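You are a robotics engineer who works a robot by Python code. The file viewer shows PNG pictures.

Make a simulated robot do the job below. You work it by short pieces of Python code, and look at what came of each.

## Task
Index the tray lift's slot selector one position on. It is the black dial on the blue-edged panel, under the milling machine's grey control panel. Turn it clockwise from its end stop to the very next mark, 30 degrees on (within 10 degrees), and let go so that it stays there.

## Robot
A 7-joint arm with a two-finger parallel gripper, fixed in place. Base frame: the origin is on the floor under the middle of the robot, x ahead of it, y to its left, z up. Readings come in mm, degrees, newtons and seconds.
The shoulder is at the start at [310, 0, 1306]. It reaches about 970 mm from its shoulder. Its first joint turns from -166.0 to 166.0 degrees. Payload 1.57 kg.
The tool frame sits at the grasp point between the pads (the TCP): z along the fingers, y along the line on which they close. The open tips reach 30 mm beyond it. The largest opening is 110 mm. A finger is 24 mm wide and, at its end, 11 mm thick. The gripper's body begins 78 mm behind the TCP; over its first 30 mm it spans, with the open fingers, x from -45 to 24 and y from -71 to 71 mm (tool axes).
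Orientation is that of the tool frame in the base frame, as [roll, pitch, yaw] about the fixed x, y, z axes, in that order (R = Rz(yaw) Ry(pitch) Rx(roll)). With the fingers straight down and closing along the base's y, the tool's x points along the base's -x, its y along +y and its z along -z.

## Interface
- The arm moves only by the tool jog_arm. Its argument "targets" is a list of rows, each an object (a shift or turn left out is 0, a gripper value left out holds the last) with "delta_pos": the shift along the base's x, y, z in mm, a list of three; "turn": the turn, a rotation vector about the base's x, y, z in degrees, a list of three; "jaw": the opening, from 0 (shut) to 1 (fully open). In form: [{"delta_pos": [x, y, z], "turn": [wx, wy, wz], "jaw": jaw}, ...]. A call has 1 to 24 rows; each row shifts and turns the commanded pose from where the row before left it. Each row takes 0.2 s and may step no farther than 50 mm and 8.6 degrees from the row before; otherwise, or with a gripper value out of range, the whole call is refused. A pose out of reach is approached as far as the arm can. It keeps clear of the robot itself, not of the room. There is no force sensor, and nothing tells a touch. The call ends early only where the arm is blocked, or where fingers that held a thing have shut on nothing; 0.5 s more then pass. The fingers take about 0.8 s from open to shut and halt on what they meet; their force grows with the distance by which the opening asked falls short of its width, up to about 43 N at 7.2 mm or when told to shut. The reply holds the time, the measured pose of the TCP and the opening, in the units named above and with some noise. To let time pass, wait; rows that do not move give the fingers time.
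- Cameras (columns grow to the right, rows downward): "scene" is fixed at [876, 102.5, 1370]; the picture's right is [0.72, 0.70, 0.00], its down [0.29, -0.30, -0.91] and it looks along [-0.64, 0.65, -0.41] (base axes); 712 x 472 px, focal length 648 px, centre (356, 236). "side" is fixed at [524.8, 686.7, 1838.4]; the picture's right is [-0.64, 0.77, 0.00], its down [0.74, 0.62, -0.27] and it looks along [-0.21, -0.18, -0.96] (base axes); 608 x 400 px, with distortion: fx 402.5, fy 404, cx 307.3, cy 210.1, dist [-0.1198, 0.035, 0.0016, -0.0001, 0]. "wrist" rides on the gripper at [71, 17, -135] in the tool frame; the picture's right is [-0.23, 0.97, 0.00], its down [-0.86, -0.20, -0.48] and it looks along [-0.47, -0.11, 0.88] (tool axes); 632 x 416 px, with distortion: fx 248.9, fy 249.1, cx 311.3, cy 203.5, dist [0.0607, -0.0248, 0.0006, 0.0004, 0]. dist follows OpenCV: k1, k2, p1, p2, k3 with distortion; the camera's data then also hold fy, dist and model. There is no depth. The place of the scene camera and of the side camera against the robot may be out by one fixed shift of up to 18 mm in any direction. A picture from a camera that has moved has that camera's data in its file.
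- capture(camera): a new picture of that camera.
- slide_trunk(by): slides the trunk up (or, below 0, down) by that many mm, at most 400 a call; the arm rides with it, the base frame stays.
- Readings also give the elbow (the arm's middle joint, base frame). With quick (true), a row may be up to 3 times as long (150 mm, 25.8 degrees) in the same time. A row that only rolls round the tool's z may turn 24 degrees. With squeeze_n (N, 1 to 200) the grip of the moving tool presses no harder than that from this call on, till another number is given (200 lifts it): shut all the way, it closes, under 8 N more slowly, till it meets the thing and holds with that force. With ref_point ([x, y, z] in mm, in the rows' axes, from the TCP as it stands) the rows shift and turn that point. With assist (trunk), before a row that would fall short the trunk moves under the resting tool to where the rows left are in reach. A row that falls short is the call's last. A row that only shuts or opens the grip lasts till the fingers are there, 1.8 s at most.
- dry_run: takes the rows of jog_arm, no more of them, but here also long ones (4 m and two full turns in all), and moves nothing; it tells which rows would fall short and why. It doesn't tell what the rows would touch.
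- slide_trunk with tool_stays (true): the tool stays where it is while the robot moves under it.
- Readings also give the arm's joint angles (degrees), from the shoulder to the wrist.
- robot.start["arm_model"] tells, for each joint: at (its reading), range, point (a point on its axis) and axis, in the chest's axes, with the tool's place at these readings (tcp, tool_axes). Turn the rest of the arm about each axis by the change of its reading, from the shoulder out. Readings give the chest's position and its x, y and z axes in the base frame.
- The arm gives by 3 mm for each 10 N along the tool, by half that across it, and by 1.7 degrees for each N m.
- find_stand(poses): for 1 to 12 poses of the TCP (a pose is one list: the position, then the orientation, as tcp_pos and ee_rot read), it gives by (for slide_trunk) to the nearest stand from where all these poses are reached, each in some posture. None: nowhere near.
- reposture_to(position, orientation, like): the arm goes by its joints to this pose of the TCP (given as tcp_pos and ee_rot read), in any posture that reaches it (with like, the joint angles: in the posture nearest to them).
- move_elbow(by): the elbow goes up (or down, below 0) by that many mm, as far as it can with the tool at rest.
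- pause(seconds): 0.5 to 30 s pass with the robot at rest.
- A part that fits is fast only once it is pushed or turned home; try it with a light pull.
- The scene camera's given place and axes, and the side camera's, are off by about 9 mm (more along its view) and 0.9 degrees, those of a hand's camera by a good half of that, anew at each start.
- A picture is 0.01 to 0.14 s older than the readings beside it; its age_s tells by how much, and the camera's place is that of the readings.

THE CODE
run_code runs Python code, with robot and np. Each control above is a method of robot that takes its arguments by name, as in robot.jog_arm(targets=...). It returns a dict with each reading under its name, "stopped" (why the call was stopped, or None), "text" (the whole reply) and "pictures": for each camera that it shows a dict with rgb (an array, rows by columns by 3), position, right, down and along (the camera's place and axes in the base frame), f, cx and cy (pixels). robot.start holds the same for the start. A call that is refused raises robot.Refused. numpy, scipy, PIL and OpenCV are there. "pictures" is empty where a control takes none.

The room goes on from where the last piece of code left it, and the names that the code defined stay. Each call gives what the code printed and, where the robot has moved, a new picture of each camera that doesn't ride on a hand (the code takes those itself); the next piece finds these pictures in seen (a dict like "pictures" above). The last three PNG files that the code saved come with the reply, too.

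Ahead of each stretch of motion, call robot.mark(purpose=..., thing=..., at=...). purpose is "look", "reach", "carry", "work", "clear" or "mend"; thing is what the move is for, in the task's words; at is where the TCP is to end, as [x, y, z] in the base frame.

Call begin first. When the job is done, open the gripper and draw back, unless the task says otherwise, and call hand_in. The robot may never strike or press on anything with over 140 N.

Request:
begin()

```text
The code runs in /workdir/runs/start0.
clock: 0.0
tcp_pos: [-14.4, 525.2, 1152.8]
ee_rot: [-180.0, -0.1, 180.0]
gripper_width: 109.7
joint angles: [-88.4, 89.4, -74.2, 73.8, -95.1, 105.0, -18.6]
elbow: [281.3, 381.2, 1313.5]
trunk travel left (down, up): [-481.0, 129.0]
chest position: [310.6, 2.0, 1305.6]
chest axes: [[1.0, 0.0, -0.0001], [0.0, 1.0, -0.0014], [0.0001, 0.0014, 1.0]]
at 0 s; pictures: scene, side
```

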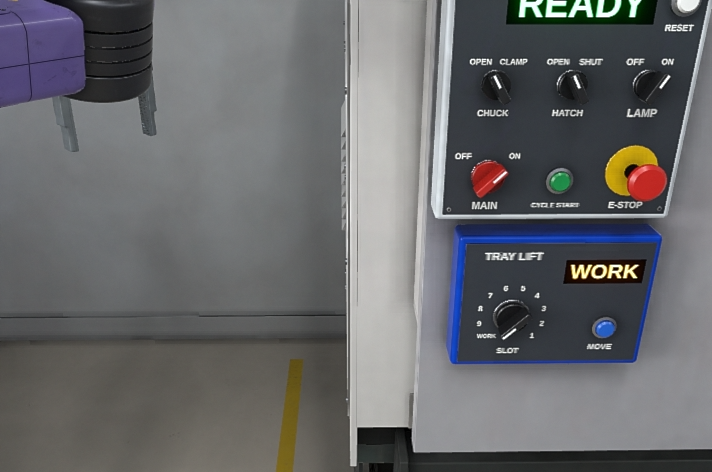

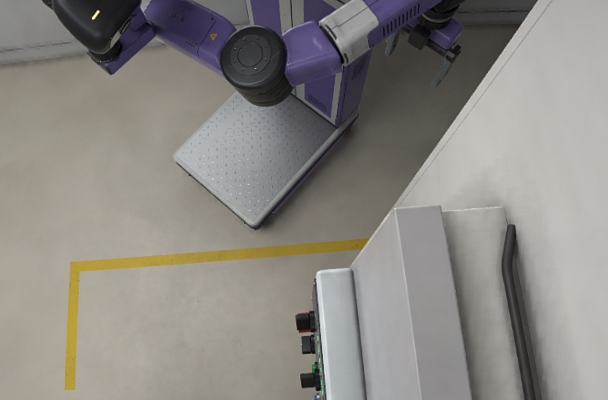

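```python
from PIL import Image
import cv2
s=robot.start
print({k:v for k,v in s.items() if k not in('pictures',)})
for c in ['scene','side','wrist']:
    r=robot.capture(camera=c)
    p=r['pictures'][c]
    print(c,{k:v for k,v in p.items() if k!='rgb'},p['rgb'].shape)
    globals()['P_'+c]=p
im=Image.fromarray(P_scene['rgb']).crop((430,200,690,390)).resize((1300,950),Image.LANCZOS);im.save('a.png')
Image.fromarray(P_side['rgb']).resize((1216,800),Image.LANCZOS).save('b.png')
Image.fromarray(P_wrist['rgb']).resize((1264,832),Image.LANCZOS).save('c.png')
```

```text
{'stopped': None, 'text': 'clock: 0.0\ntcp_pos: [-14.4, 525.2, 1152.8]\nee_rot: [-180.0, -0.1, 180.0]\ngripper_width: 109.7\njoint angles: [-88.4, 89.4, -74.2, 73.8, -95.1, 105.0, -18.6]\nelbow: [281.3, 381.2, 1313.5]\ntrunk travel left (down, up): [-481.0, 129.0]\nchest position: [310.6, 2.0, 1305.6]\nchest axes: [[1.0, 0.0, -0.0001], [0.0, 1.0, -0.0014], [0.0001, 0.0014, 1.0]]', 'clock': 0.0, 'tcp_pos': [-14.4, 525.2, 1152.8], 'ee_rot': [-180.0, -0.1, 180.0], 'gripper_width': 109.7, 'joint angles': [-88.4, 89.4, -74.2, 73.8, -95.1, 105.0, -18.6], 'elbow': [281.3, 381.2, 1313.5], 'trunk travel left (down, up)': [-481.0, 129.0], 'chest position': [310.6, 2.0, 1305.6], 'chest axes': [[1.0, 0.0, -0.0001], [0.0, 1.0, -0.0014], [0.0001, 0.0014, 1.0]], 'arm_model': {'at': [-88.36, 89.4, -74.18, 73.81, -95.11, 105.01, -18.57], 'range': [[-164.0, 164.0], [-84.0, 124.0], [-147.0, 147.0], [2.0, 147.0], [-164.0, 164.0], [-115.0, 115.0], [-172.0, 172.0]], 'point': [[-0.1, -2.0, 100.8], [-0.1, -1.8, 0.8], [3.2, 112.6, -0.3], [-25.7, 380.8, 7.7], [-113.6, 450.2, 32.6], [-324.3, 521.0, 92.2], [-324.3, 521.1, 22.2]], 'axis': [[0.0001, 0.0014, -1.0], [0.9996, -0.0287, 0.0], [0.0287, 0.9995, -0.009], [0.2728, 0.0009, 0.9621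], [-0.9155, 0.3076, 0.2593], [-0.3188, -0.9478, -0.0013], [0.0001, 0.0014, -1.0]], 'slides': [False, False, False, False, False, False, False], 'tcp': [-324.3, 521.3, -150.8], 'tool_axes': [[-1.0, 0.0003, -0.0001], [0.0003, 1.0, 0.0014], [0.0001, 0.0014, -1.0]]}}
scene {'position': array([ 876. ,  102.5, 1370. ]), 'right': array([0.7167, 0.6973, 0.    ]), 'down': array([ 0.2882, -0.2962, -0.9106]), 'along': array([-0.635 ,  0.6527, -0.4133]), 'f': 648.4, 'cx': 356.0, 'cy': 236.0, 'age_s': 0.036} (472, 712, 3)
side {'position': array([ 524.8,  686.7, 1838.4]), 'right': array([-0.6418,  0.7669,  0.    ]), 'down': array([ 0.7376,  0.6172, -0.2739]), 'along': array([-0.2101, -0.1758, -0.9617]), 'f': 402.5, 'cx': 307.3, 'cy': 210.1, 'fy': 404.0, 'dist': array([-1.198e-01,  3.500e-02,  1.600e-03, -1.000e-04,  0.000e+00]), 'model': 'radial', 'age_s': 0.026} (400, 608, 3)
wrist {'position': array([ -84.5,  539.8, 1288.3]), 'right': array([ 0.2283,  0.9736, -0.0015]), 'down': array([ 0.855 , -0.1998,  0.4786]), 'along': array([ 0.4657, -0.1106, -0.878 ]), 'f': 248.9, 'cx': 311.3, 'cy': 203.5, 'fy': 249.1, 'dist': array([ 0.0607, -0.0248,  0.0006,  0.0004,  0.    ]), 'model': 'radial', 'age_s': 0.024} (416, 632, 3)
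at 0 s; pictures: a.png, b.png, c.png
```

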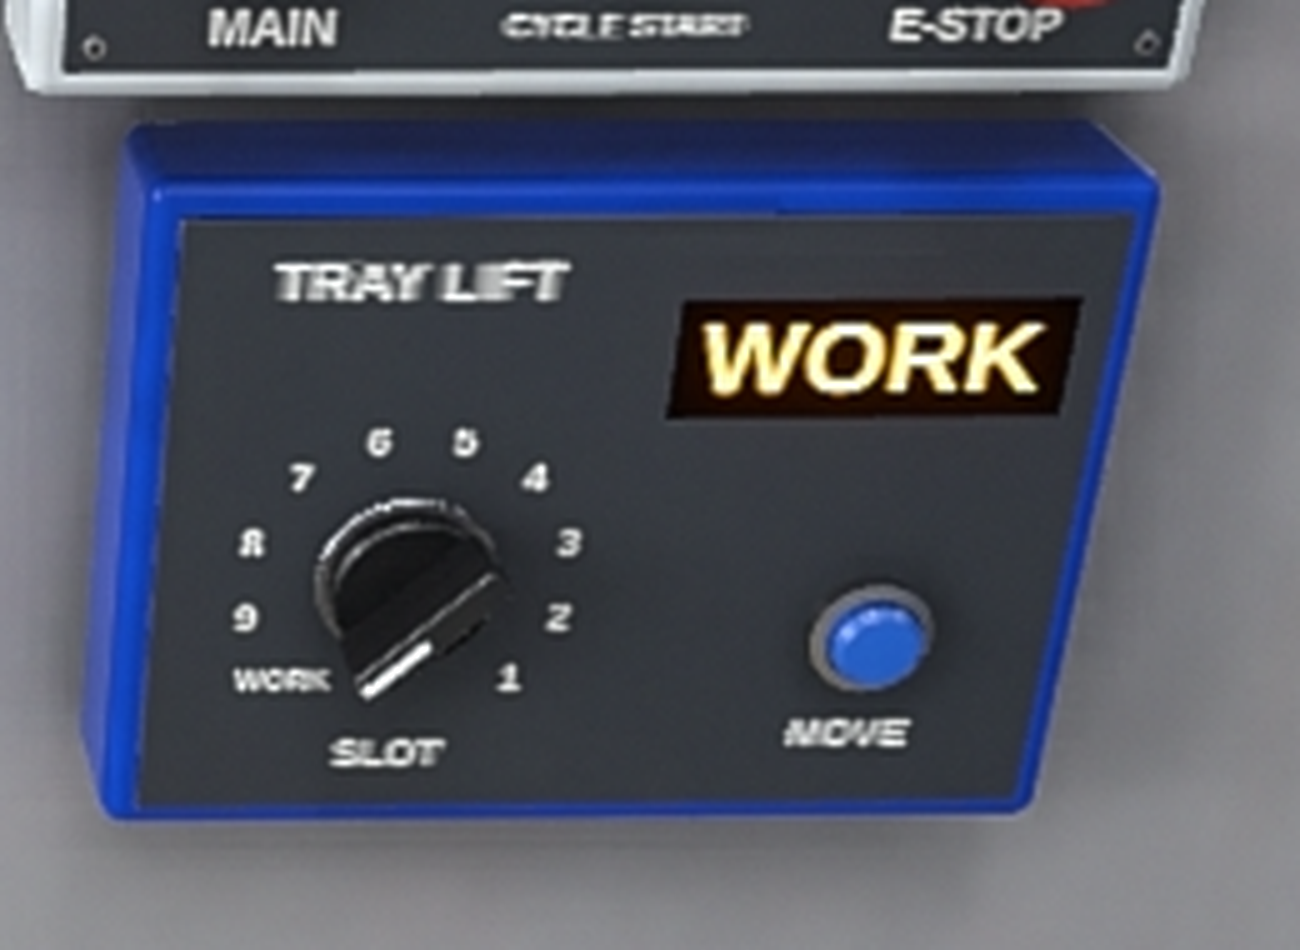

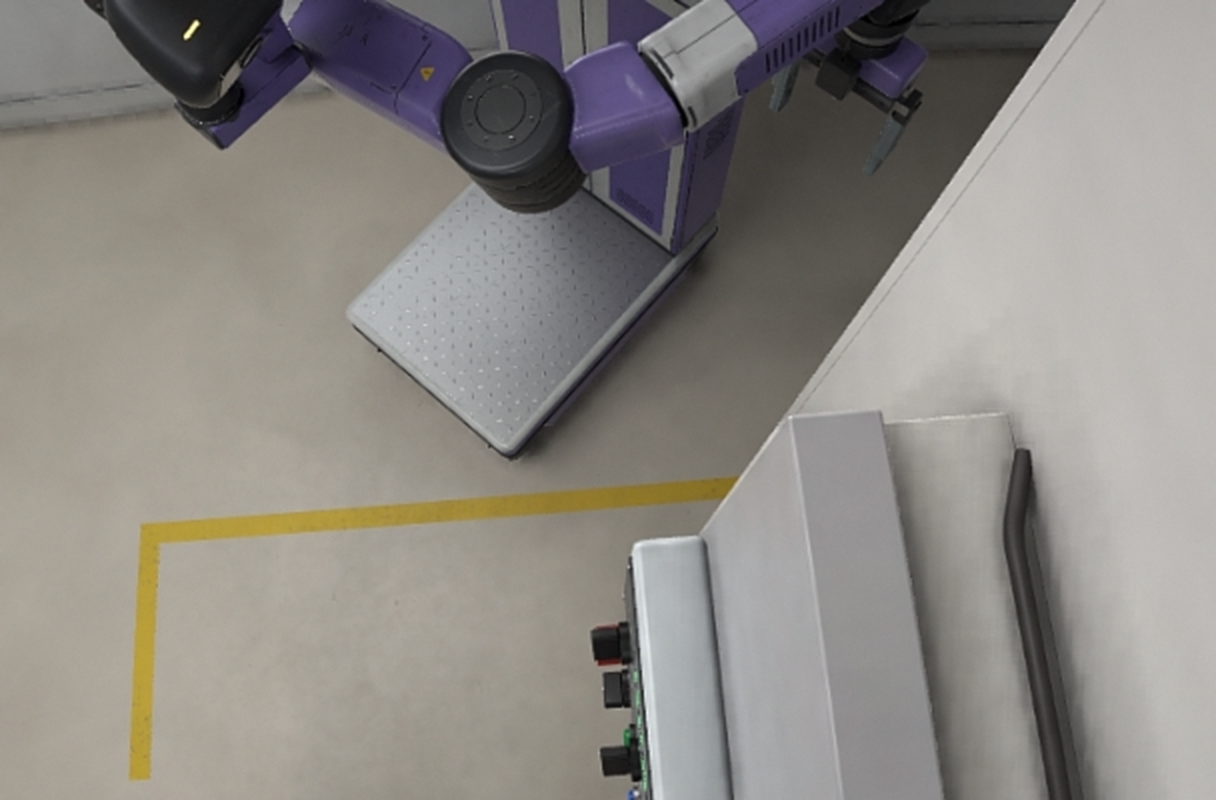

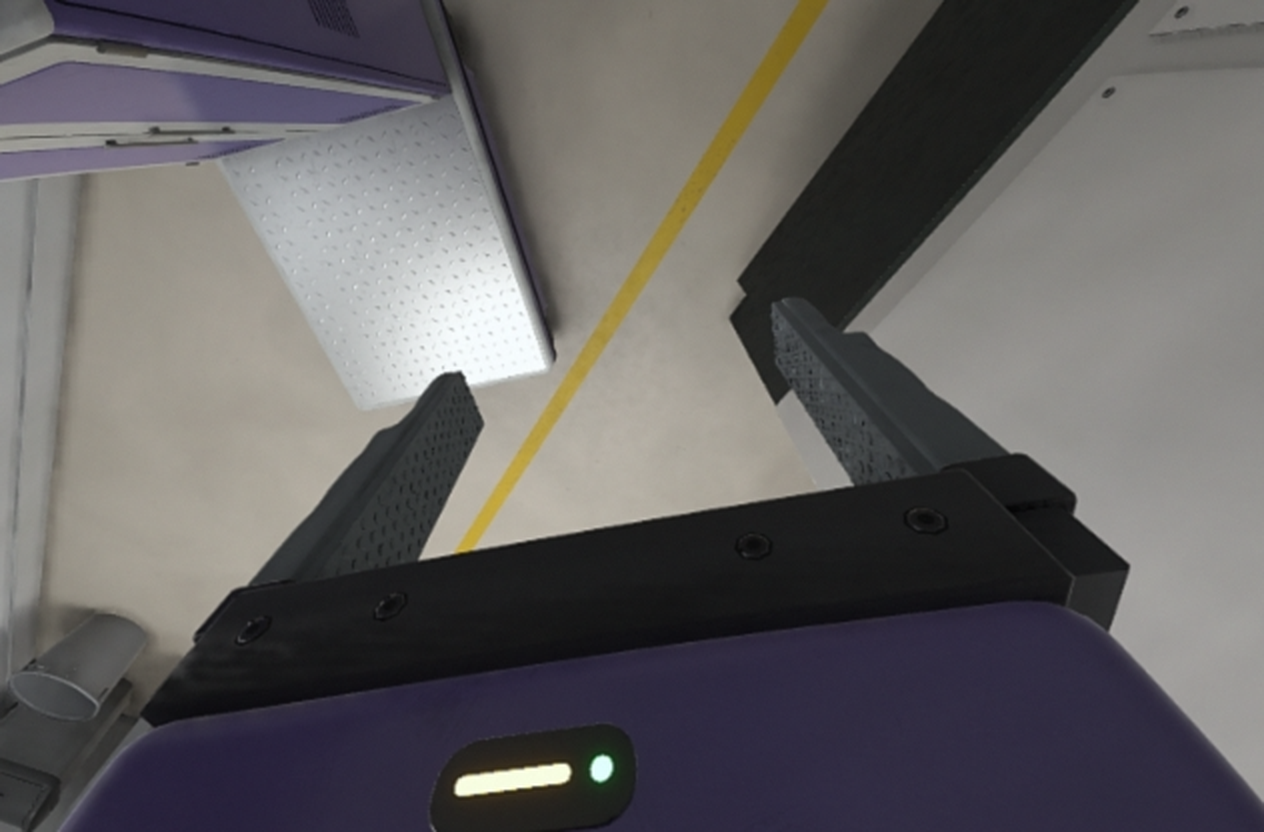

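```python
def avg(c,n=8):
    L=[robot.capture(camera=c)['pictures'][c] for i in range(n)]
    p=dict(L[-1]); p['rgb']=np.mean([l['rgb'].astype(float) for l in L],0).round().astype(np.uint8)
    for k in ['position','right','down','along']: p[k]=np.mean([l[k] for l in L],0)
    return p
from PIL import ImageDraw
def crop(p,box,k,name,gamma=1.0,pts=None,step=10):
    a=(255*(p['rgb']/255.)**gamma).astype(np.uint8)
    im=Image.fromarray(a).crop(box).resize(((box[2]-box[0])*k,(box[3]-box[1])*k),Image.BICUBIC)
    d=ImageDraw.Draw(im)
    for x in range((box[0]//step+1)*step,box[2],step):
        X=(x-box[0]+.5)*k; d.line([(X,0),(X,8)],fill=(255,255,0)); d.text((X+2,8),str(x),fill=(255,255,0))
    for y in range((box[1]//step+1)*step,box[3],step):
        Y=(y-box[1]+.5)*k; d.line([(0,Y),(8,Y)],fill=(255,255,0)); d.text((10,Y-4),str(y),fill=(255,255,0))
    if pts is not None:
        for (x,y) in pts:
            X=(x-box[0]+.5)*k;Y=(y-box[1]+.5)*k
            d.ellipse([X-2,Y-2,X+2,Y+2],fill=(255,0,0))
    im.save(name)
S0=avg('scene');D0=avg('side');W0=avg('wrist')
crop(D0,(270,250,390,400),8,'a.png',0.7)
crop(S0,(420,0,712,230),5,'b.png',0.7)
crop(S0,(470,275,555,360),12,'c.png',0.55)
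```

```text
at 0 s; pictures: a.png, b.png, c.png
```

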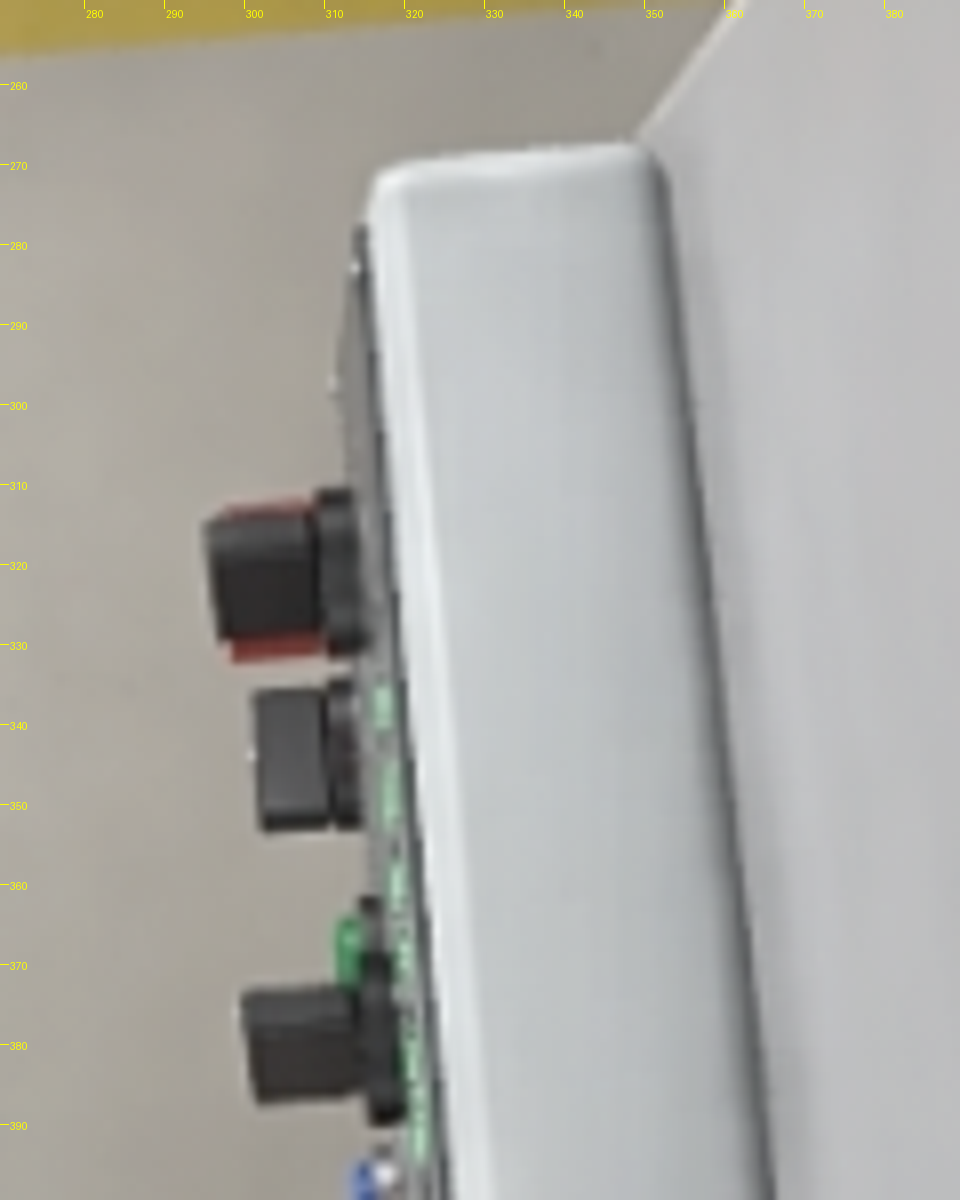

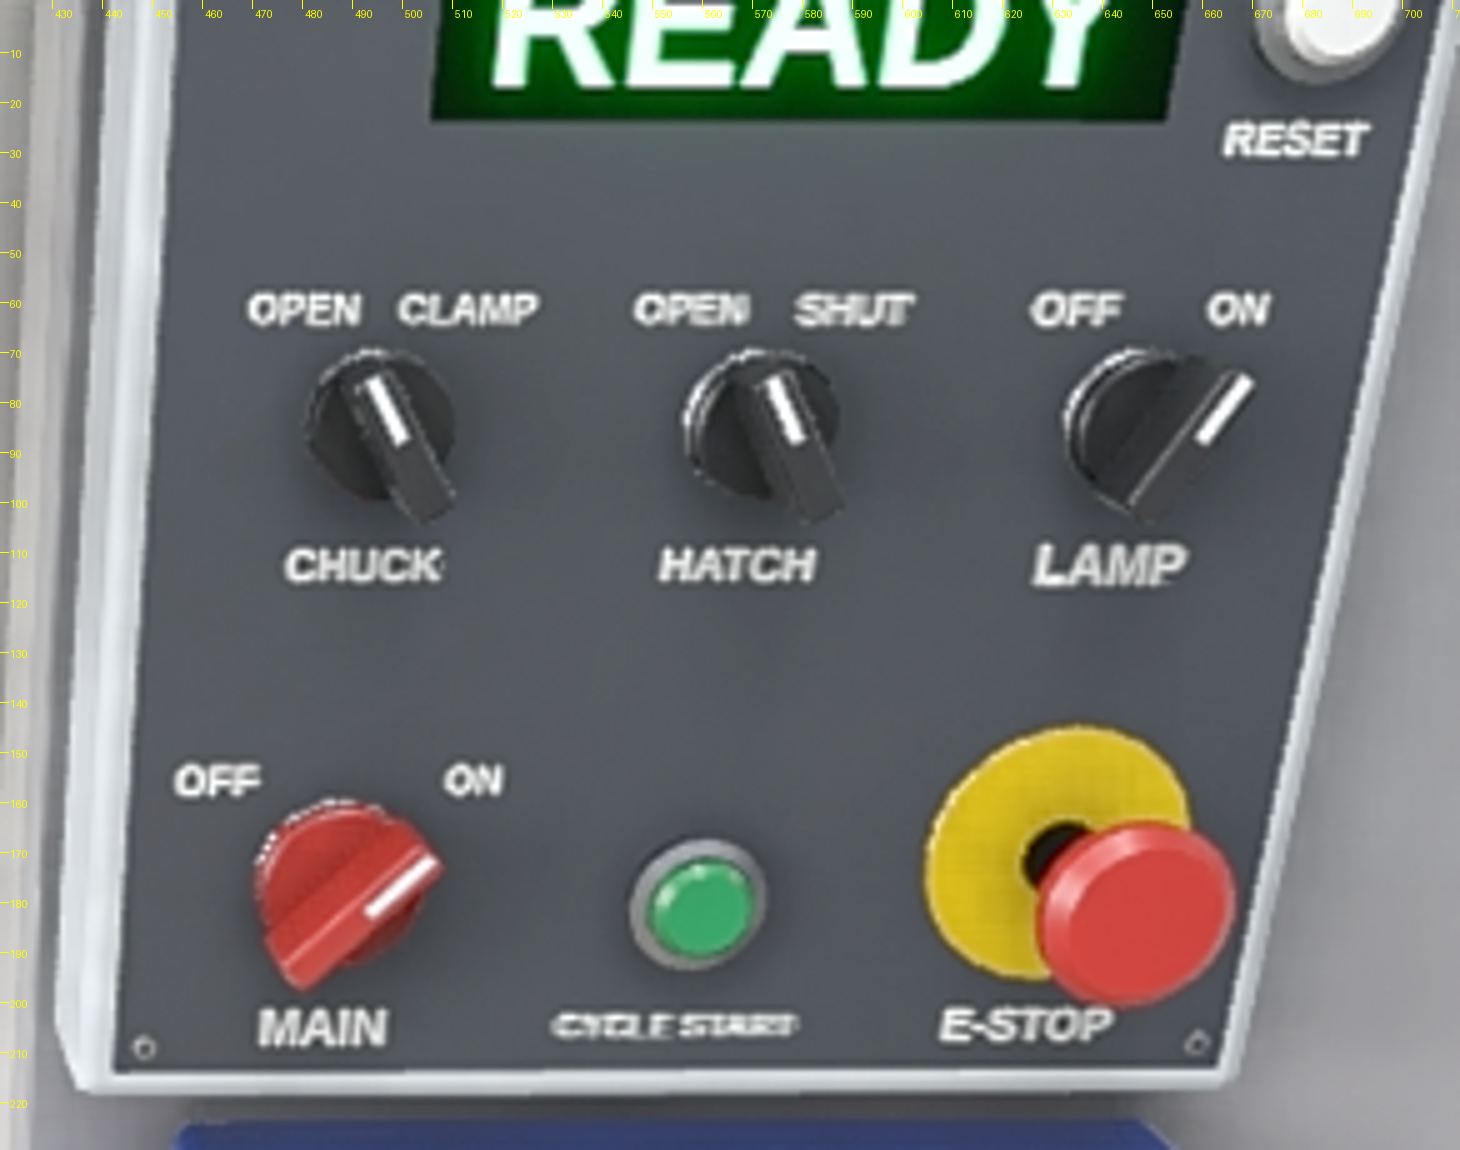

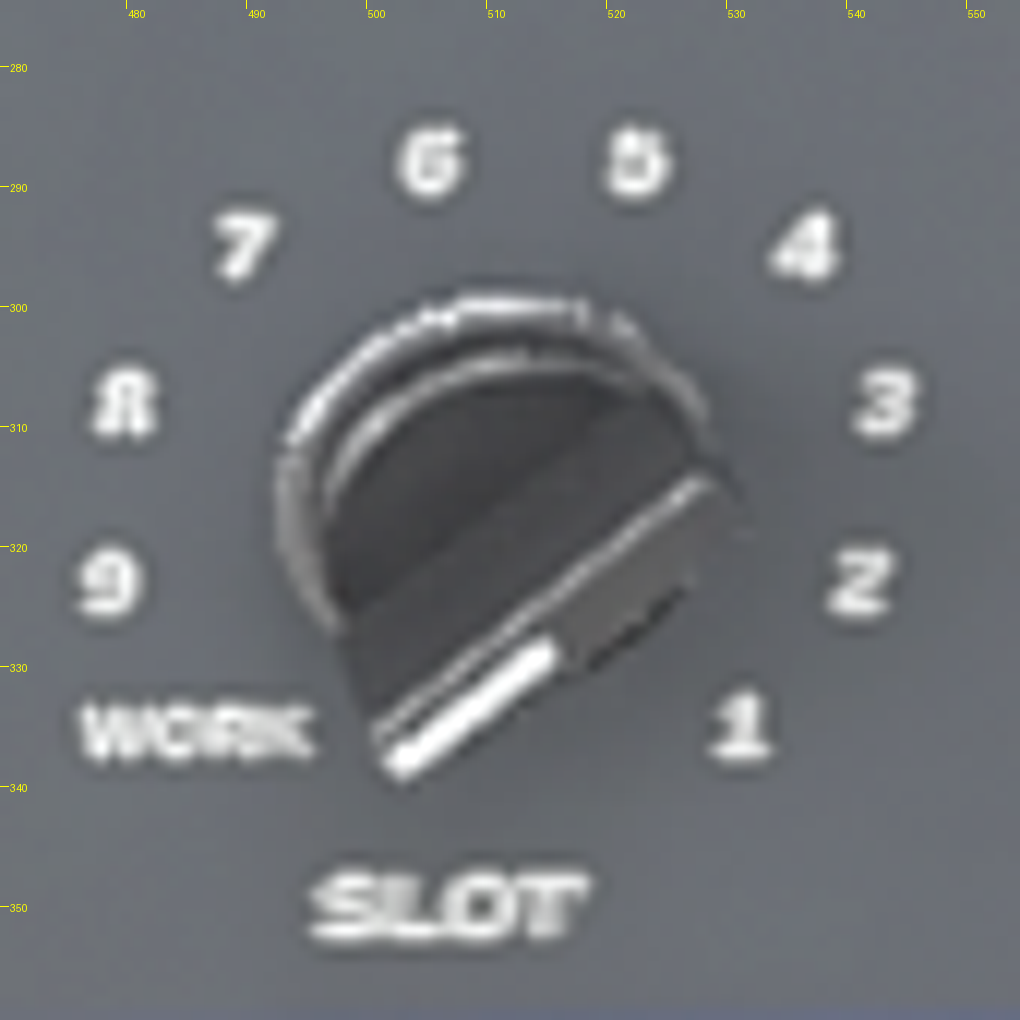

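```python
def KD(p):
    K=np.array([[p['f'],0,p['cx']],[0,p.get('fy',p['f']),p['cy']],[0,0,1.]]);return K,np.array(p.get('dist',np.zeros(5)),float)
def ray(p,uv):
    K,D=KD(p)
    x,y=cv2.undistortPoints(np.array([[uv]],float),K,D)[0,0]
    d=x*p['right']+y*p['down']+p['along'];return np.array(p['position']),d/np.linalg.norm(d)
def proj(p,X):
    K,D=KD(p);X=np.atleast_2d(X)-p['position']
    C=X@np.array([p['right'],p['down'],p['along']]).T
    return cv2.projectPoints(C,np.zeros(3),np.zeros(3),K,D)[0][:,0]
def tri(*rs):
    A=np.zeros((3,3));b=np.zeros(3)
    for o,d in rs:
        M=np.eye(3)-np.outer(d,d);A+=M;b+=M@o
    X=np.linalg.solve(A,b)
    return X,[round(np.linalg.norm(np.cross(X-o,d)),1) for o,d in rs]
def hit(r,p0,n):
    o,d=r;return o+d*((p0-o)@n)/(d@n)
np.set_printoptions(precision=2,suppress=True)
pairs={'dial':((516,327.5),(301.5,344.5)),'chuck':((500,88.5),(296,322)),'hatch':((579.5,88.5),(300.7,380.5)),'green':((560,181.5),(311.8,368.5)),'main':((492.5,183),(297.5,322.5)),'screw':((448.4,209),(311,297.5))}
T={}
for k,(a,b) in pairs.items():
    T[k],e=tri(ray(S0,a),ray(D0,b));print(k,T[k],e)
u=T['hatch']-T['chuck'];print(u,np.degrees(np.arctan2(u[1],u[0])))
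# yaw from side cam: the top edges
for a,b,z in [((352,272),(365.5,398),1450),((396,208),(416,398),1500),((441,207),(471,398),1500),((72,262),(365,239),0)]:
    A=hit(ray(D0,a),np.array([0,0,z]),np.array([0,0,1.]));B=hit(ray(D0,b),np.array([0,0,z]),np.array([0,0,1.]))
    print(A,B,np.degrees(np.arctan2(*(B-A)[[1,0]])))
for a,b in [((407,0),(231,275))]:
    A=hit(ray(W0,a),np.zeros(3),np.array([0,0,1.]));B=hit(ray(W0,b),np.zeros(3),np.array([0,0,1.]))
    print(A,B,np.degrees(np.arctan2(*(B-A)[[1,0]])))
for a,b in [((296.5,360),(286,470))]:
    A=hit(ray(S0,a),np.zeros(3),np.array([0,0,1.]));B=hit(ray(S0,b),np.zeros(3),np.array([0,0,1.]))
    print(A,B,np.degrees(np.arctan2(*(B-A)[[1,0]])))
tips=np.array([[-14.4,525.2-60.4,1122.8],[-14.4,525.2+60.4,1122.8]])
print(proj(S0,tips),proj(D0,tips),proj(W0,tips))
crop(S0,(30,70,190,170),7,'a.png',0.7,proj(S0,tips))
crop(D0,(370,10,480,110),9,'b.png',0.7,proj(D0,tips))
```

```text
dial [560.97 702.02 956.75] [np.float64(4.1), np.float64(4.1)]
chuck [ 529.52  670.01 1236.77] [np.float64(4.0), np.float64(4.0)]
hatch [ 586.14  727.3  1236.95] [np.float64(4.7), np.float64(4.7)]
green [ 572.5   737.26 1132.53] [np.float64(3.1), np.float64(3.1)]
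main [ 530.22  670.29 1137.18] [np.float64(3.6), np.float64(3.6)]
screw [ 482.01  660.03 1096.8 ] [np.float64(2.8), np.float64(2.8)]
[56.62 57.3   0.17] 45.338968133248365
[ 459.7   688.48 1450.  ] [ 541.36  769.41 1450.  ] 44.745616430382746
[ 399.24  683.5  1500.  ] [ 513.92  790.24 1500.  ] 42.94462536977811
[ 372.43  714.02 1500.  ] [ 486.16  825.58 1500.  ] 44.45183861302815
[1039.22 -346.3     0.  ] [ 57.42 646.81   0.  ] 134.67178048806446
[-214.48  960.17    0.  ] [1019.64 -291.09    0.  ] -45.39507922548102
[-629.75 1343.36    0.  ] [-247.38  971.35    0.  ] -44.21261698934001
[[ 79.5  136.43]
 [157.25 120.81]] [[389.45  51.44]
 [435.94  83.23]] [[235.05 197.75]
 [399.67 162.21]]
at 0 s; pictures: a.png, b.png
```

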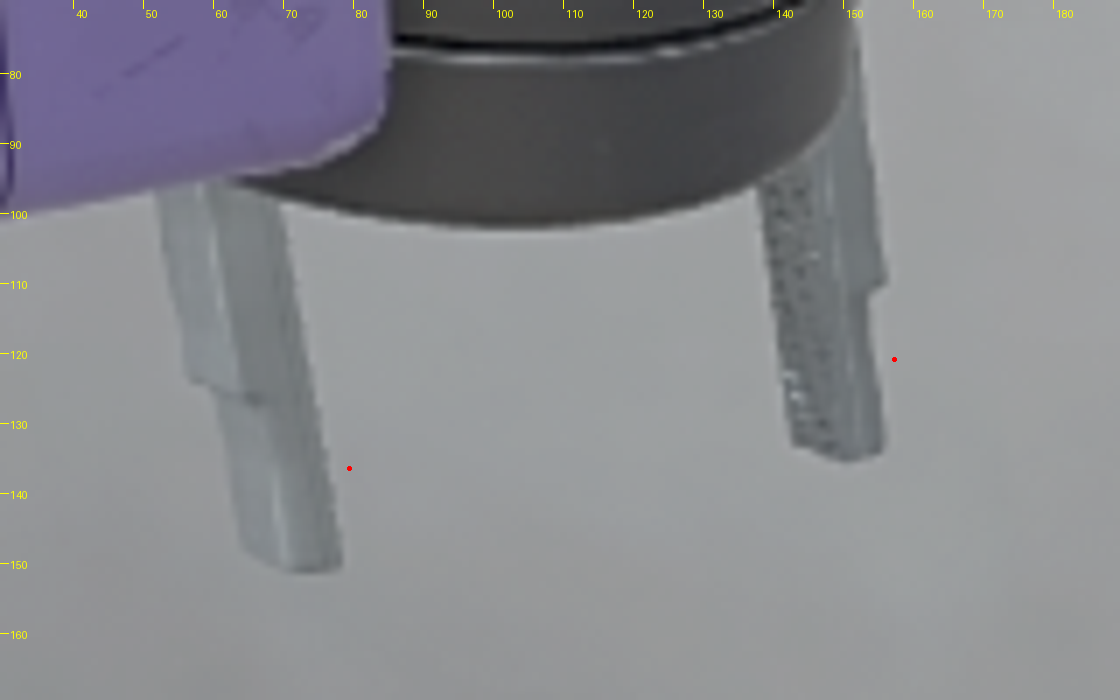

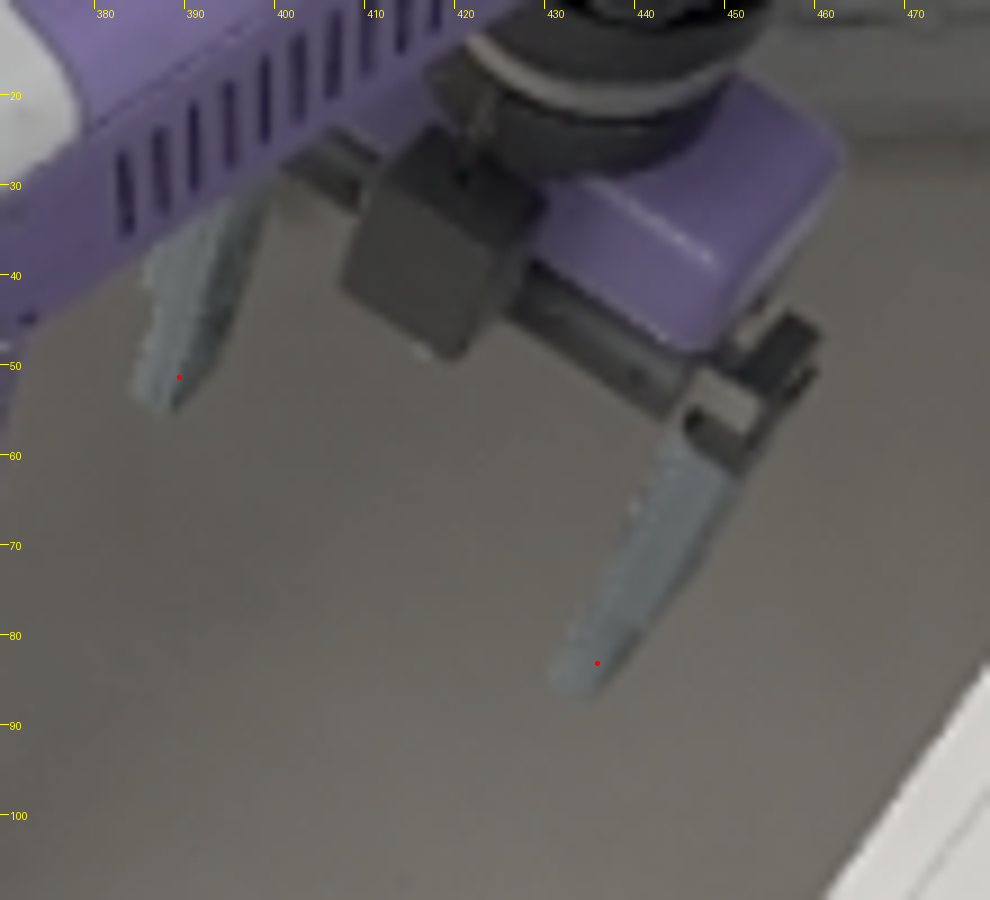

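```python
from scipy.spatial.transform import Rotation as Rot, Slerp
from scipy.optimize import least_squares
yaw=np.radians(44.8)
U=np.array([np.cos(yaw),np.sin(yaw),0]);N=np.array([np.sin(yaw),-np.cos(yaw),0]);Z=np.array([0,0,1.])
def unz(X):return np.array(X)@np.array([U,N,Z]).T
def xyz(v):return np.array(v)@np.array([U,N,Z])
def shifted(p,dx,dy):
    q=dict(p);q['cx']=p['cx']+dx;q['cy']=p['cy']+dy;return q
S0c=shifted(S0,-8.5,13);D0c=shifted(D0,-2.7,1.6)
for k,(a,b) in pairs.items():
    X,e=tri(ray(S0c,a),ray(D0c,b));print(k,X,unz(X),unz(T[k]),e)
def vert(a,b):
    o1,d1=ray(S0c,a);o2,d2=ray(D0c,b)
    t=np.linalg.solve(np.array([d1[:2],-d2[:2]]).T,(o2-o1)[:2]);return unz(o1+t[0]*d1)
print('body corner',vert((352,200),(500,62)))
print('cabinet corner',vert((424,200),(396,208)))
print('panel corner',vert((438,150),(316,270)))
AM=robot.start['arm_model'];CH=np.array(robot.start['chest position']);CA=np.array(robot.start['chest axes'])
def fk(q,full=False):
    R=np.eye(3);t=np.zeros(3);pts=[]
    for i in range(7):
        p=np.array(AM['point'][i]);a=np.array(AM['axis'][i]);a=a/np.linalg.norm(a)
        pts.append(R@p+t)
        Ri=Rot.from_rotvec(a*np.radians(q[i]-AM['at'][i])).as_matrix()
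        t=R@(p-Ri@p)+t;R=R@Ri
    P=CA.T@(R@np.array(AM['tcp'])+t)+CH;RR=CA.T@R@np.array(AM['tool_axes']).T
    if full:return P,RR,np.array(pts)@CA+CH
    return P,RR
lo,hi=np.array(AM['range']).T
def ik(P,R,q0,w=0.02):
    def f(q):
        p,r=fk(q);return np.r_[p-P,5*np.degrees(Rot.from_matrix(r@R.T).as_rotvec()),w*(q-q0)]
    s=least_squares(f,np.clip(q0,lo+.1,hi-.1),bounds=(lo,hi));return s.x,np.linalg.norm(s.fun[:6])
def Rtool(ang):
    # tool x at 'ang' degrees clockwise from up, seen from the front
    a=np.radians(ang);x=np.sin(a)*U+np.cos(a)*Z;z=-N;return np.array([x,np.cross(z,x),z]).T
q0=np.array(robot.start['joint angles']);P0=np.array(robot.start['tcp_pos']);R0=Rot.from_euler('xyz',robot.start['ee_rot'],degrees=True).as_matrix()
for ang in [45,75,-135,-105]:
    R=Rtool(ang);q,e=ik(xyz([900,-85,975]),R,q0);print(ang,q,e,np.degrees(Rot.from_matrix(R@R0.T).magnitude()),unz(fk(q,True)[2][[3,5]]))
```

```text
dial [559.84 707.09 972.53] [ 895.48 -107.25  972.53] [ 892.72 -102.85  956.75] [np.float64(2.3), np.float64(2.3)]
chuck [ 529.37  674.39 1249.17] [ 850.82 -105.51 1249.17] [ 847.84 -102.3  1236.77] [np.float64(0.9), np.float64(0.9)]
hatch [ 585.68  730.4  1248.92] [ 930.24 -105.58 1248.92] [ 928.39 -103.06 1236.95] [np.float64(0.7), np.float64(0.7)]
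green [ 571.98  740.74 1146.43] [ 927.81 -122.57 1146.43] [ 925.73 -119.73 1132.53] [np.float64(2.8), np.float64(2.8)]
main [ 529.77  675.13 1150.78] [ 851.63 -105.76 1150.78] [ 848.54 -102.01 1137.18] [np.float64(1.8), np.float64(1.8)]
screw [ 482.05  665.39 1111.64] [ 810.9  -132.47 1111.64] [ 807.1  -128.69 1096.8 ] [np.float64(2.6), np.float64(2.6)]
body corner [ 707.91 -255.79 1077.25]
cabinet corner [ 792.   -179.11 1104.98]
panel corner [ 798.31 -134.92 1178.33]
45 [-46.74  59.19 -31.47  12.1  -58.75  78.54 -65.47] 26.333952254344016 120.03394348411427 [[ 564.01  187.26 1138.8 ]
 [ 869.05  159.23  990.07]]
75 [-47.    59.07 -28.78  12.09 -61.34  78.79 -35.33] 26.318889286397336 138.64833427468508 [[ 564.01  187.25 1138.81]
 [ 869.04  159.23  990.06]]
-135 [ -44.78   67.2  -123.96   12.14 -145.24  -76.6   -74.69] 26.277260465414034 119.88476504076019 [[ 564.08  187.29 1138.92]
 [ 869.09  159.22  990.11]]
-105 [ -39.96   39.94  -21.88   61.86  -90.02   69.21 -172.  ] 98.48249061352121 104.3651972305496 [[ 492.76  227.56 1036.46]
 [ 823.95  150.67 1055.55]]
at 0 s; pictures: none, as the robot has not moved
```

```python
def eul(R):return Rot.from_matrix(R).as_euler('xyz',degrees=True)
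poses=[list(xyz([896,n,973]))+list(eul(Rtool(a))) for n,a in [(0,45),(-95,45),(-95,75),(20,75)]]
print(robot.find_stand(poses=poses)['text'])
CH0=np.array(robot.start['chest position'])
boxes=[([700,-2000,0],[2500,-250,2200]),([785,-260,700],[1400,-175,1550]),([795,-180,1095],[1080,-95,1480]),([830,-180,915],[1070,-103,1075])]
def clear(P,R,w):
    pts=[[x,y,z] for x in(-12,12) for y in(-w/2-11,w/2+11) for z in(30,-40)]+[[x,y,z] for x in(-45,24) for y in(-75,75) for z in(-78,-150)]+[[95,17,-120],[95,-10,-150],[95,45,-150]]
    Q=unz(P+np.array(pts)@R.T)
    return min(np.linalg.norm(np.maximum(0,np.maximum(np.array(a)-Q,Q-np.array(b))),axis=1).min() for a,b in boxes)
def path1(Ps,Rs,n=22):
    c=np.array([unz(Ps),[520,-220,unz(Ps)[2]],[740,70,973],[896,10,973]])
    sl=Slerp([0,1],Rot.from_matrix([Rs,Rtool(45)]))
    v=np.minimum(1,np.minimum((np.arange(n)+.7)/3,(n-np.arange(n)-.3)/4));s=np.cumsum(v)/v.sum()
    return [(xyz((1-t)**3*c[0]+3*(1-t)**2*t*c[1]+3*(1-t)*t*t*c[2]+t**3*c[3]),sl(min(t,1)).as_matrix(),t) for t in s]
for by in [-180,-220]:
    CH=CH0+[0,0,by];q=q0.copy();print(by)
    for P,R,t in path1(P0+[0,0,by],R0):
        q,e=ik(P,R,q);print(unz(P).round(),q.round(),round(e,1),round(clear(P,R,110-70*t)),unz(fk(q,True)[2][3]).round())
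    for n,a in [(-95,45),(-95,75)]:
        q,e=ik(xyz([896,n,973]),Rtool(a),q);print(q.round(),e)
```

```text
by: -300.0
-180
[ 366. -377.  973.] [-87.  89. -74.  75. -95. 104. -18.] 0.0 247 [ 481.  -63. 1129.]
[ 381. -361.  973.] [-82.  87. -72.  80. -95. 103. -16.] 0.0 226 [ 503.  -41. 1119.]
[ 404. -336.  973.] [-75.  84. -70.  88. -94. 101. -13.] 0.0 194 [ 533.   -3. 1103.]
[ 432. -307.  973.] [-67.  81. -68.  94. -94.  99. -11.] 0.0 158 [ 558.   42. 1082.]
[ 460. -276.  973.] [-60.  78. -65.  99. -93.  98. -10.] 0.0 124 [ 575.   89. 1060.]
[ 489. -245.  973.] [-52.  74. -63. 103. -92.  96. -11.] 0.0 106 [ 584.  135. 1037.]
[ 518. -214.  973.] [-46.  70. -61. 105. -91.  95. -12.] 0.0 93 [ 585.  179. 1013.]
[ 547. -183.  973.] [-40.  66. -59. 106. -90.  94. -15.] 0.0 87 [579. 218. 991.]
[ 577. -153.  973.] [-34.  63. -57. 106. -88.  94. -17.] 0.0 102 [570. 251. 972.]
[ 607. -124.  973.] [-30.  60. -55. 104. -86.  94. -20.] 0.0 75 [559. 277. 955.]
[637. -96. 973.] [-26.  58. -52. 101. -83.  93. -23.] 0.0 68 [548. 296. 942.]
[667. -71. 973.] [-24.  56. -50.  96. -81.  93. -25.] 0.0 72 [539. 310. 933.]
[697. -47. 973.] [-22.  55. -48.  91. -79.  93. -28.] 0.0 89 [533. 319. 928.]
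[726. -27. 973.] [-21.  54. -46.  86. -77.  92. -30.] 0.0 81 [530. 324. 926.]
[755. -10. 973.] [-21.  54. -43.  80. -74.  92. -31.] 0.0 71 [530. 325. 926.]
[784.   3. 973.] [-22.  55. -41.  73. -72.  91. -33.] 0.0 73 [532. 324. 929.]
[812.  13. 973.] [-23.  55. -39.  67. -70.  89. -34.] 0.0 82 [536. 319. 934.]
[839.  17. 973.] [-25.  56. -37.  60. -68.  87. -35.] 0.0 88 [542. 312. 939.]
[864.  18. 973.] [-27.  57. -35.  54. -66.  85. -35.] 0.0 89 [548. 302. 946.]
[881.  15. 973.] [-29.  58. -34.  49. -65.  83. -36.] 0.0 87 [553. 294. 951.]
[892.  12. 973.] [-30.  58. -33.  47. -64.  82. -36.] 0.0 84 [556. 288. 954.]
[896.  10. 973.] [-30.  59. -33.  45. -64.  82. -36.] 0.0 83 [557. 285. 956.]
[-39.  59. -33.  44. -64.  73. -37.] 0.0009034281772359197
[-39.  60. -36.  44. -62.  72.  -7.] 0.005509467847814206
-220
[ 366. -377.  933.] [-87.  89. -74.  75. -95. 104. -18.] 0.0 247 [ 481.  -63. 1089.]
[ 381. -361.  933.] [-82.  87. -72.  80. -95. 103. -16.] 0.0 226 [ 503.  -41. 1079.]
[ 404. -336.  934.] [-75.  85. -70.  87. -94. 101. -13.] 0.0 194 [ 533.   -3. 1063.]
[ 432. -307.  935.] [-67.  81. -67.  94. -94.  99. -11.] 0.0 158 [ 558.   42. 1043.]
[ 460. -276.  937.] [-60.  78. -65.  99. -93.  98. -10.] 0.0 124 [ 575.   88. 1022.]
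[ 489. -245.  939.] [-53.  74. -63. 103. -92.  97. -11.] 0.0 106 [ 585.  134. 1000.]
[ 518. -214.  942.] [-46.  71. -60. 105. -90.  96. -12.] 0.0 93 [586. 177. 979.]
[ 547. -183.  944.] [-40.  67. -58. 106. -89.  95. -14.] 0.0 87 [582. 216. 958.]
[ 577. -153.  947.] [-35.  64. -56. 105. -87.  95. -16.] 0.0 102 [574. 248. 940.]
[ 607. -124.  951.] [-31.  62. -53. 103. -84.  94. -19.] 0.0 83 [564. 274. 925.]
[637. -96. 954.] [-27.  60. -51. 100. -82.  94. -21.] 0.0 68 [555. 294. 914.]
[667. -71. 957.] [-25.  58. -48.  96. -80.  94. -23.] 0.0 72 [547. 308. 906.]
[697. -47. 960.] [-23.  57. -46.  92. -78.  94. -25.] 0.0 89 [542. 317. 901.]
[726. -27. 963.] [-22.  57. -44.  86. -75.  93. -27.] 0.0 81 [539. 323. 900.]
[755. -10. 966.] [-22.  57. -41.  80. -73.  92. -28.] 0.0 71 [539. 325. 901.]
[784.   3. 968.] [-23.  57. -39.  74. -72.  91. -29.] 0.0 73 [541. 324. 904.]
[812.  13. 970.] [-23.  58. -37.  68. -70.  90. -30.] 0.0 82 [544. 320. 908.]
[839.  17. 971.] [-25.  58. -36.  62. -68.  87. -30.] 0.0 88 [549. 314. 913.]
[864.  18. 972.] [-27.  59. -34.  57. -67.  85. -31.] 0.0 89 [554. 305. 918.]
[881.  15. 973.] [-28.  60. -33.  53. -65.  83. -31.] 0.0 87 [558. 297. 921.]
[892.  12. 973.] [-29.  60. -32.  50. -65.  82. -31.] 0.0 84 [560. 292. 924.]
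[896.  10. 973.] [-30.  60. -31.  50. -64.  81. -31.] 0.0 83 [561. 289. 924.]
[-39.  61. -32.  48. -66.  72. -31.] 0.0008407112618419159
[-38.  61. -35.  48. -63.  71.  -2.] 0.005163109435169847
at 0 s; pictures: scene, side
```

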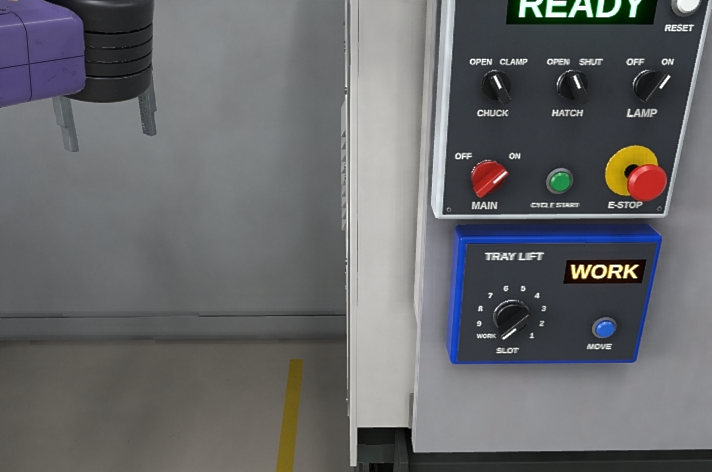

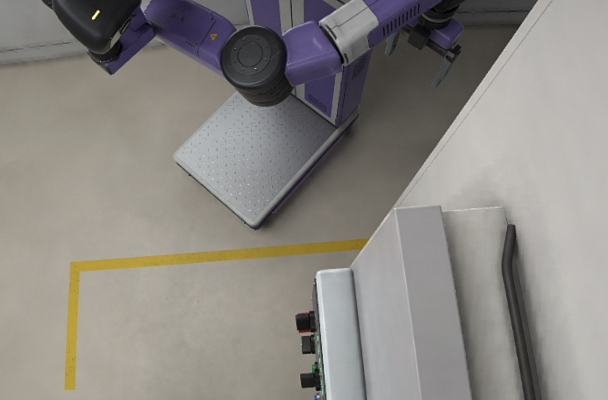

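```python
def rows_from(P,R,L):
    rows=[]
    for (p,r,j) in L:
        row={'delta_pos':[float(v) for v in p-P],'turn':[float(v) for v in np.degrees(Rot.from_matrix(r@R.T).as_rotvec())]}
        if j is not None: row['jaw']=float(j)
        rows.append(row);P,R=p,r
    return rows
for by in [180,200,240]:
    print(by,robot.find_stand(poses=[[p[0],p[1],p[2]+by]+p[3:] for p in poses])['text'])
    L=[(p+[0,0,by],r,None) for p,r,t in path1(P0-[0,0,by],R0)]
    L+=[(xyz([896,-100,973+by]),Rtool(45),None),(xyz([896,-100,973+by]),Rtool(77),None)]
    rows=rows_from(P0,R0,L)
    print(max(np.linalg.norm(r['delta_pos']) for r in rows[:22]),max(np.linalg.norm(r['turn']) for r in rows[:22]))
    print(robot.dry_run(targets=rows)['text'])
```

```text
180 by: -100.0
42.75794912243703 6.3510023007468055
every row is in reach
200 by: -100.0
42.78125673018089 6.3510023007468055
every row is in reach
240 by: -100.0
42.96453289457571 6.3510023007468055
every row is in reach
at 0 s; pictures: scene, side
```

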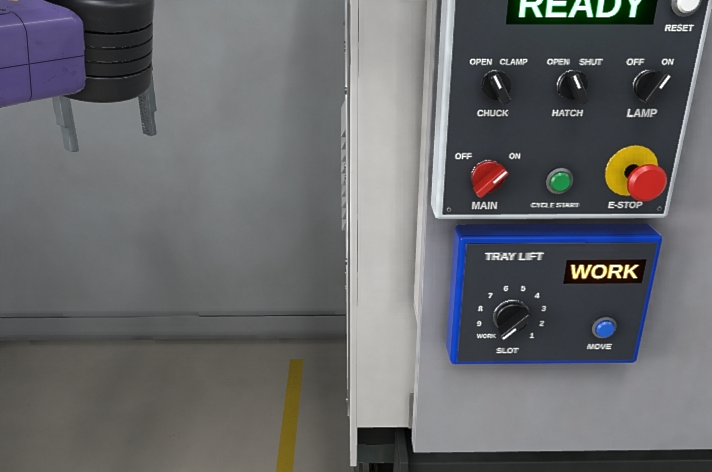

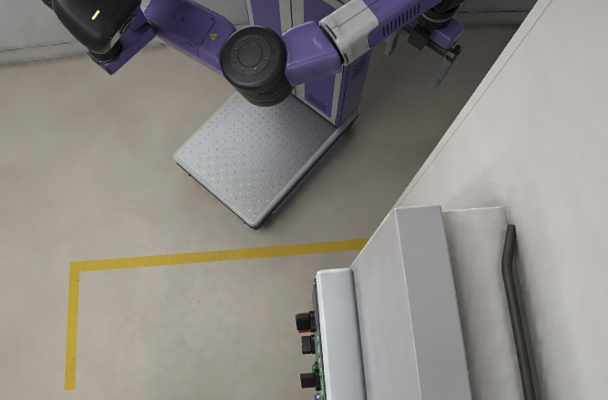

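```python
def pose(r):return np.array(r['tcp_pos']),Rot.from_euler('xyz',r['ee_rot'],degrees=True).as_matrix()
robot.mark(purpose='reach',thing="the tray lift's slot selector (black dial)",at=[float(v) for v in xyz([896,10,973])])
r1=robot.slide_trunk(by=-200);print(r1['text'])
S1=avg('scene',4);D1=avg('side',4)
P1,R1=pose(r1)
L=[(p,r,1-0.64*min(t,1)) for p,r,t in path1(P1,R1)]
rows=rows_from(P1,R1,L)
d=robot.dry_run(targets=rows);print(d['text'])
if r1['stopped'] is None and 'every row is in reach' in d['text']:
    r2=robot.jog_arm(targets=rows);print(r2['text'])
    P2,R2=pose(r2);print(unz(P2))
    S2=avg('scene');D2=avg('side');W2=avg('wrist')
    crop(W2,(0,0,632,416),2,'a.png',0.8,step=50)
```

```text
clock: 3.1
tcp_pos: [-14.9, 523.5, 953.5]
ee_rot: [-180.0, -0.1, 180.0]
gripper_width: 109.7
joint angles: [-88.5, 89.1, -74.0, 73.7, -95.4, 105.1, -18.7]
elbow: [284.3, 384.2, 1111.0]
trunk travel left (down, up): [-281.0, 329.0]
chest position: [310.8, 2.0, 1108.2]
chest axes: [[1.0, 0.0, -0.0001], [0.0, 1.0, -0.0014], [0.0001, 0.0014, 1.0]]
every row is in reach
clock: 8.9
tcp_pos: [643.6, 623.7, 973.8]
ee_rot: [-90.1, -45.1, 44.8]
gripper_width: 40.1
joint angles: [-28.4, 60.3, -36.3, 47.9, -60.3, 80.0, -34.2]
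elbow: [605.3, 184.1, 945.6]
joints allow a turn about the tool's z of: [230.0, -140.0]
trunk travel left (down, up): [-281.0, 329.0]
chest position: [310.3, 1.7, 1104.3]
chest axes: [[1.0, 0.0, -0.0007], [0.0, 1.0, -0.001], [0.0007, 0.001, 1.0]]
[896.16  10.94 973.8 ]
at 9 s; pictures: scene, side, a.png
```

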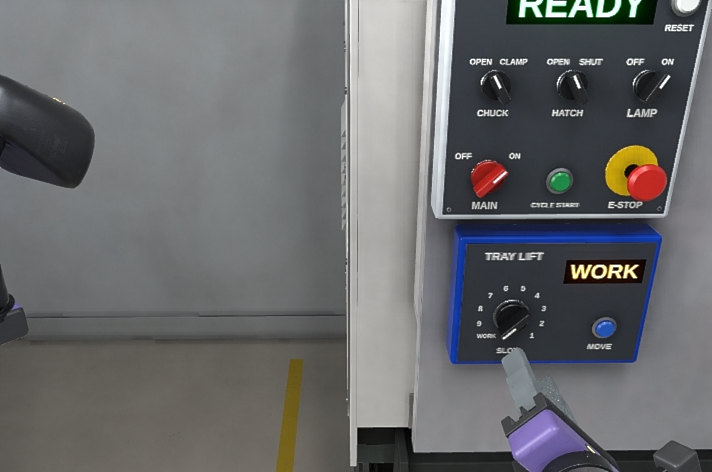

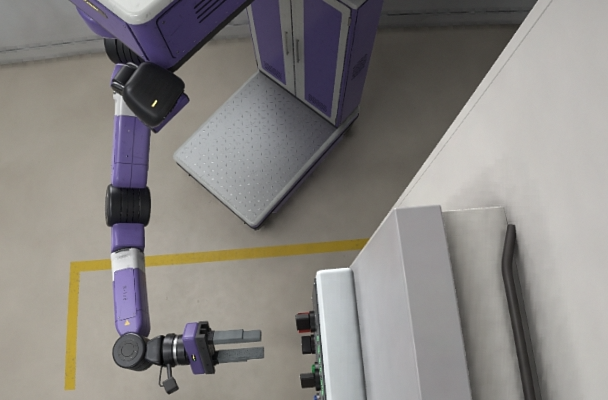

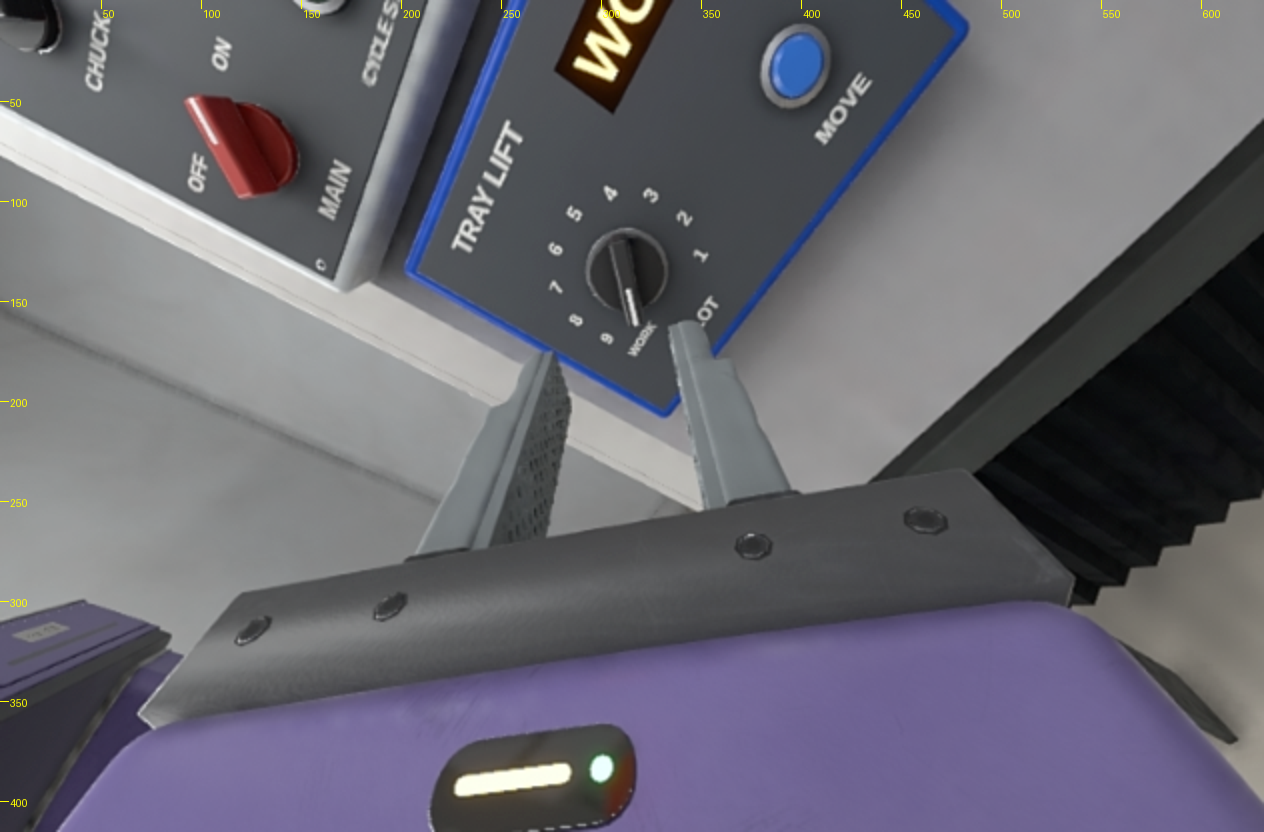

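```python
def tipc(P,R,w,hx=10,th=11):
    return P+np.array([[x,s*y,30] for s in(-1,1) for y in(w/2,w/2+th) for x in(-hx,hx)])@R.T
tp=tipc(P2,R2,40.1)
crop(S2,(480,295,590,425),8,'a.png',0.7)
crop(D2,(215,310,325,375),11,'b.png',0.7)
crop(W2,(245,85,375,215),8,'c.png',0.6)
print(proj(S2,tp),proj(D2,tp),proj(W2,tp))
```

```text
[[524.24 351.81]
 [539.34 340.26]
 [517.55 345.58]
 [532.66 333.92]
 [548.11 374.02]
 [563.15 362.86]
 [554.52 379.98]
 [569.53 368.92]] [[260.39 337.51]
 [260.03 344.93]
 [259.74 333.71]
 [259.36 341.11]
 [262.7  350.91]
 [262.4  358.38]
 [263.31 354.46]
 [263.03 361.95]] [[287.84 199.86]
 [280.26 175.81]
 [273.88 202.77]
 [265.6  179.01]
 [340.22 188.95]
 [335.29 163.68]
 [355.09 185.85]
 [350.93 160.2 ]]
at 9 s; pictures: a.png, b.png, c.png
```

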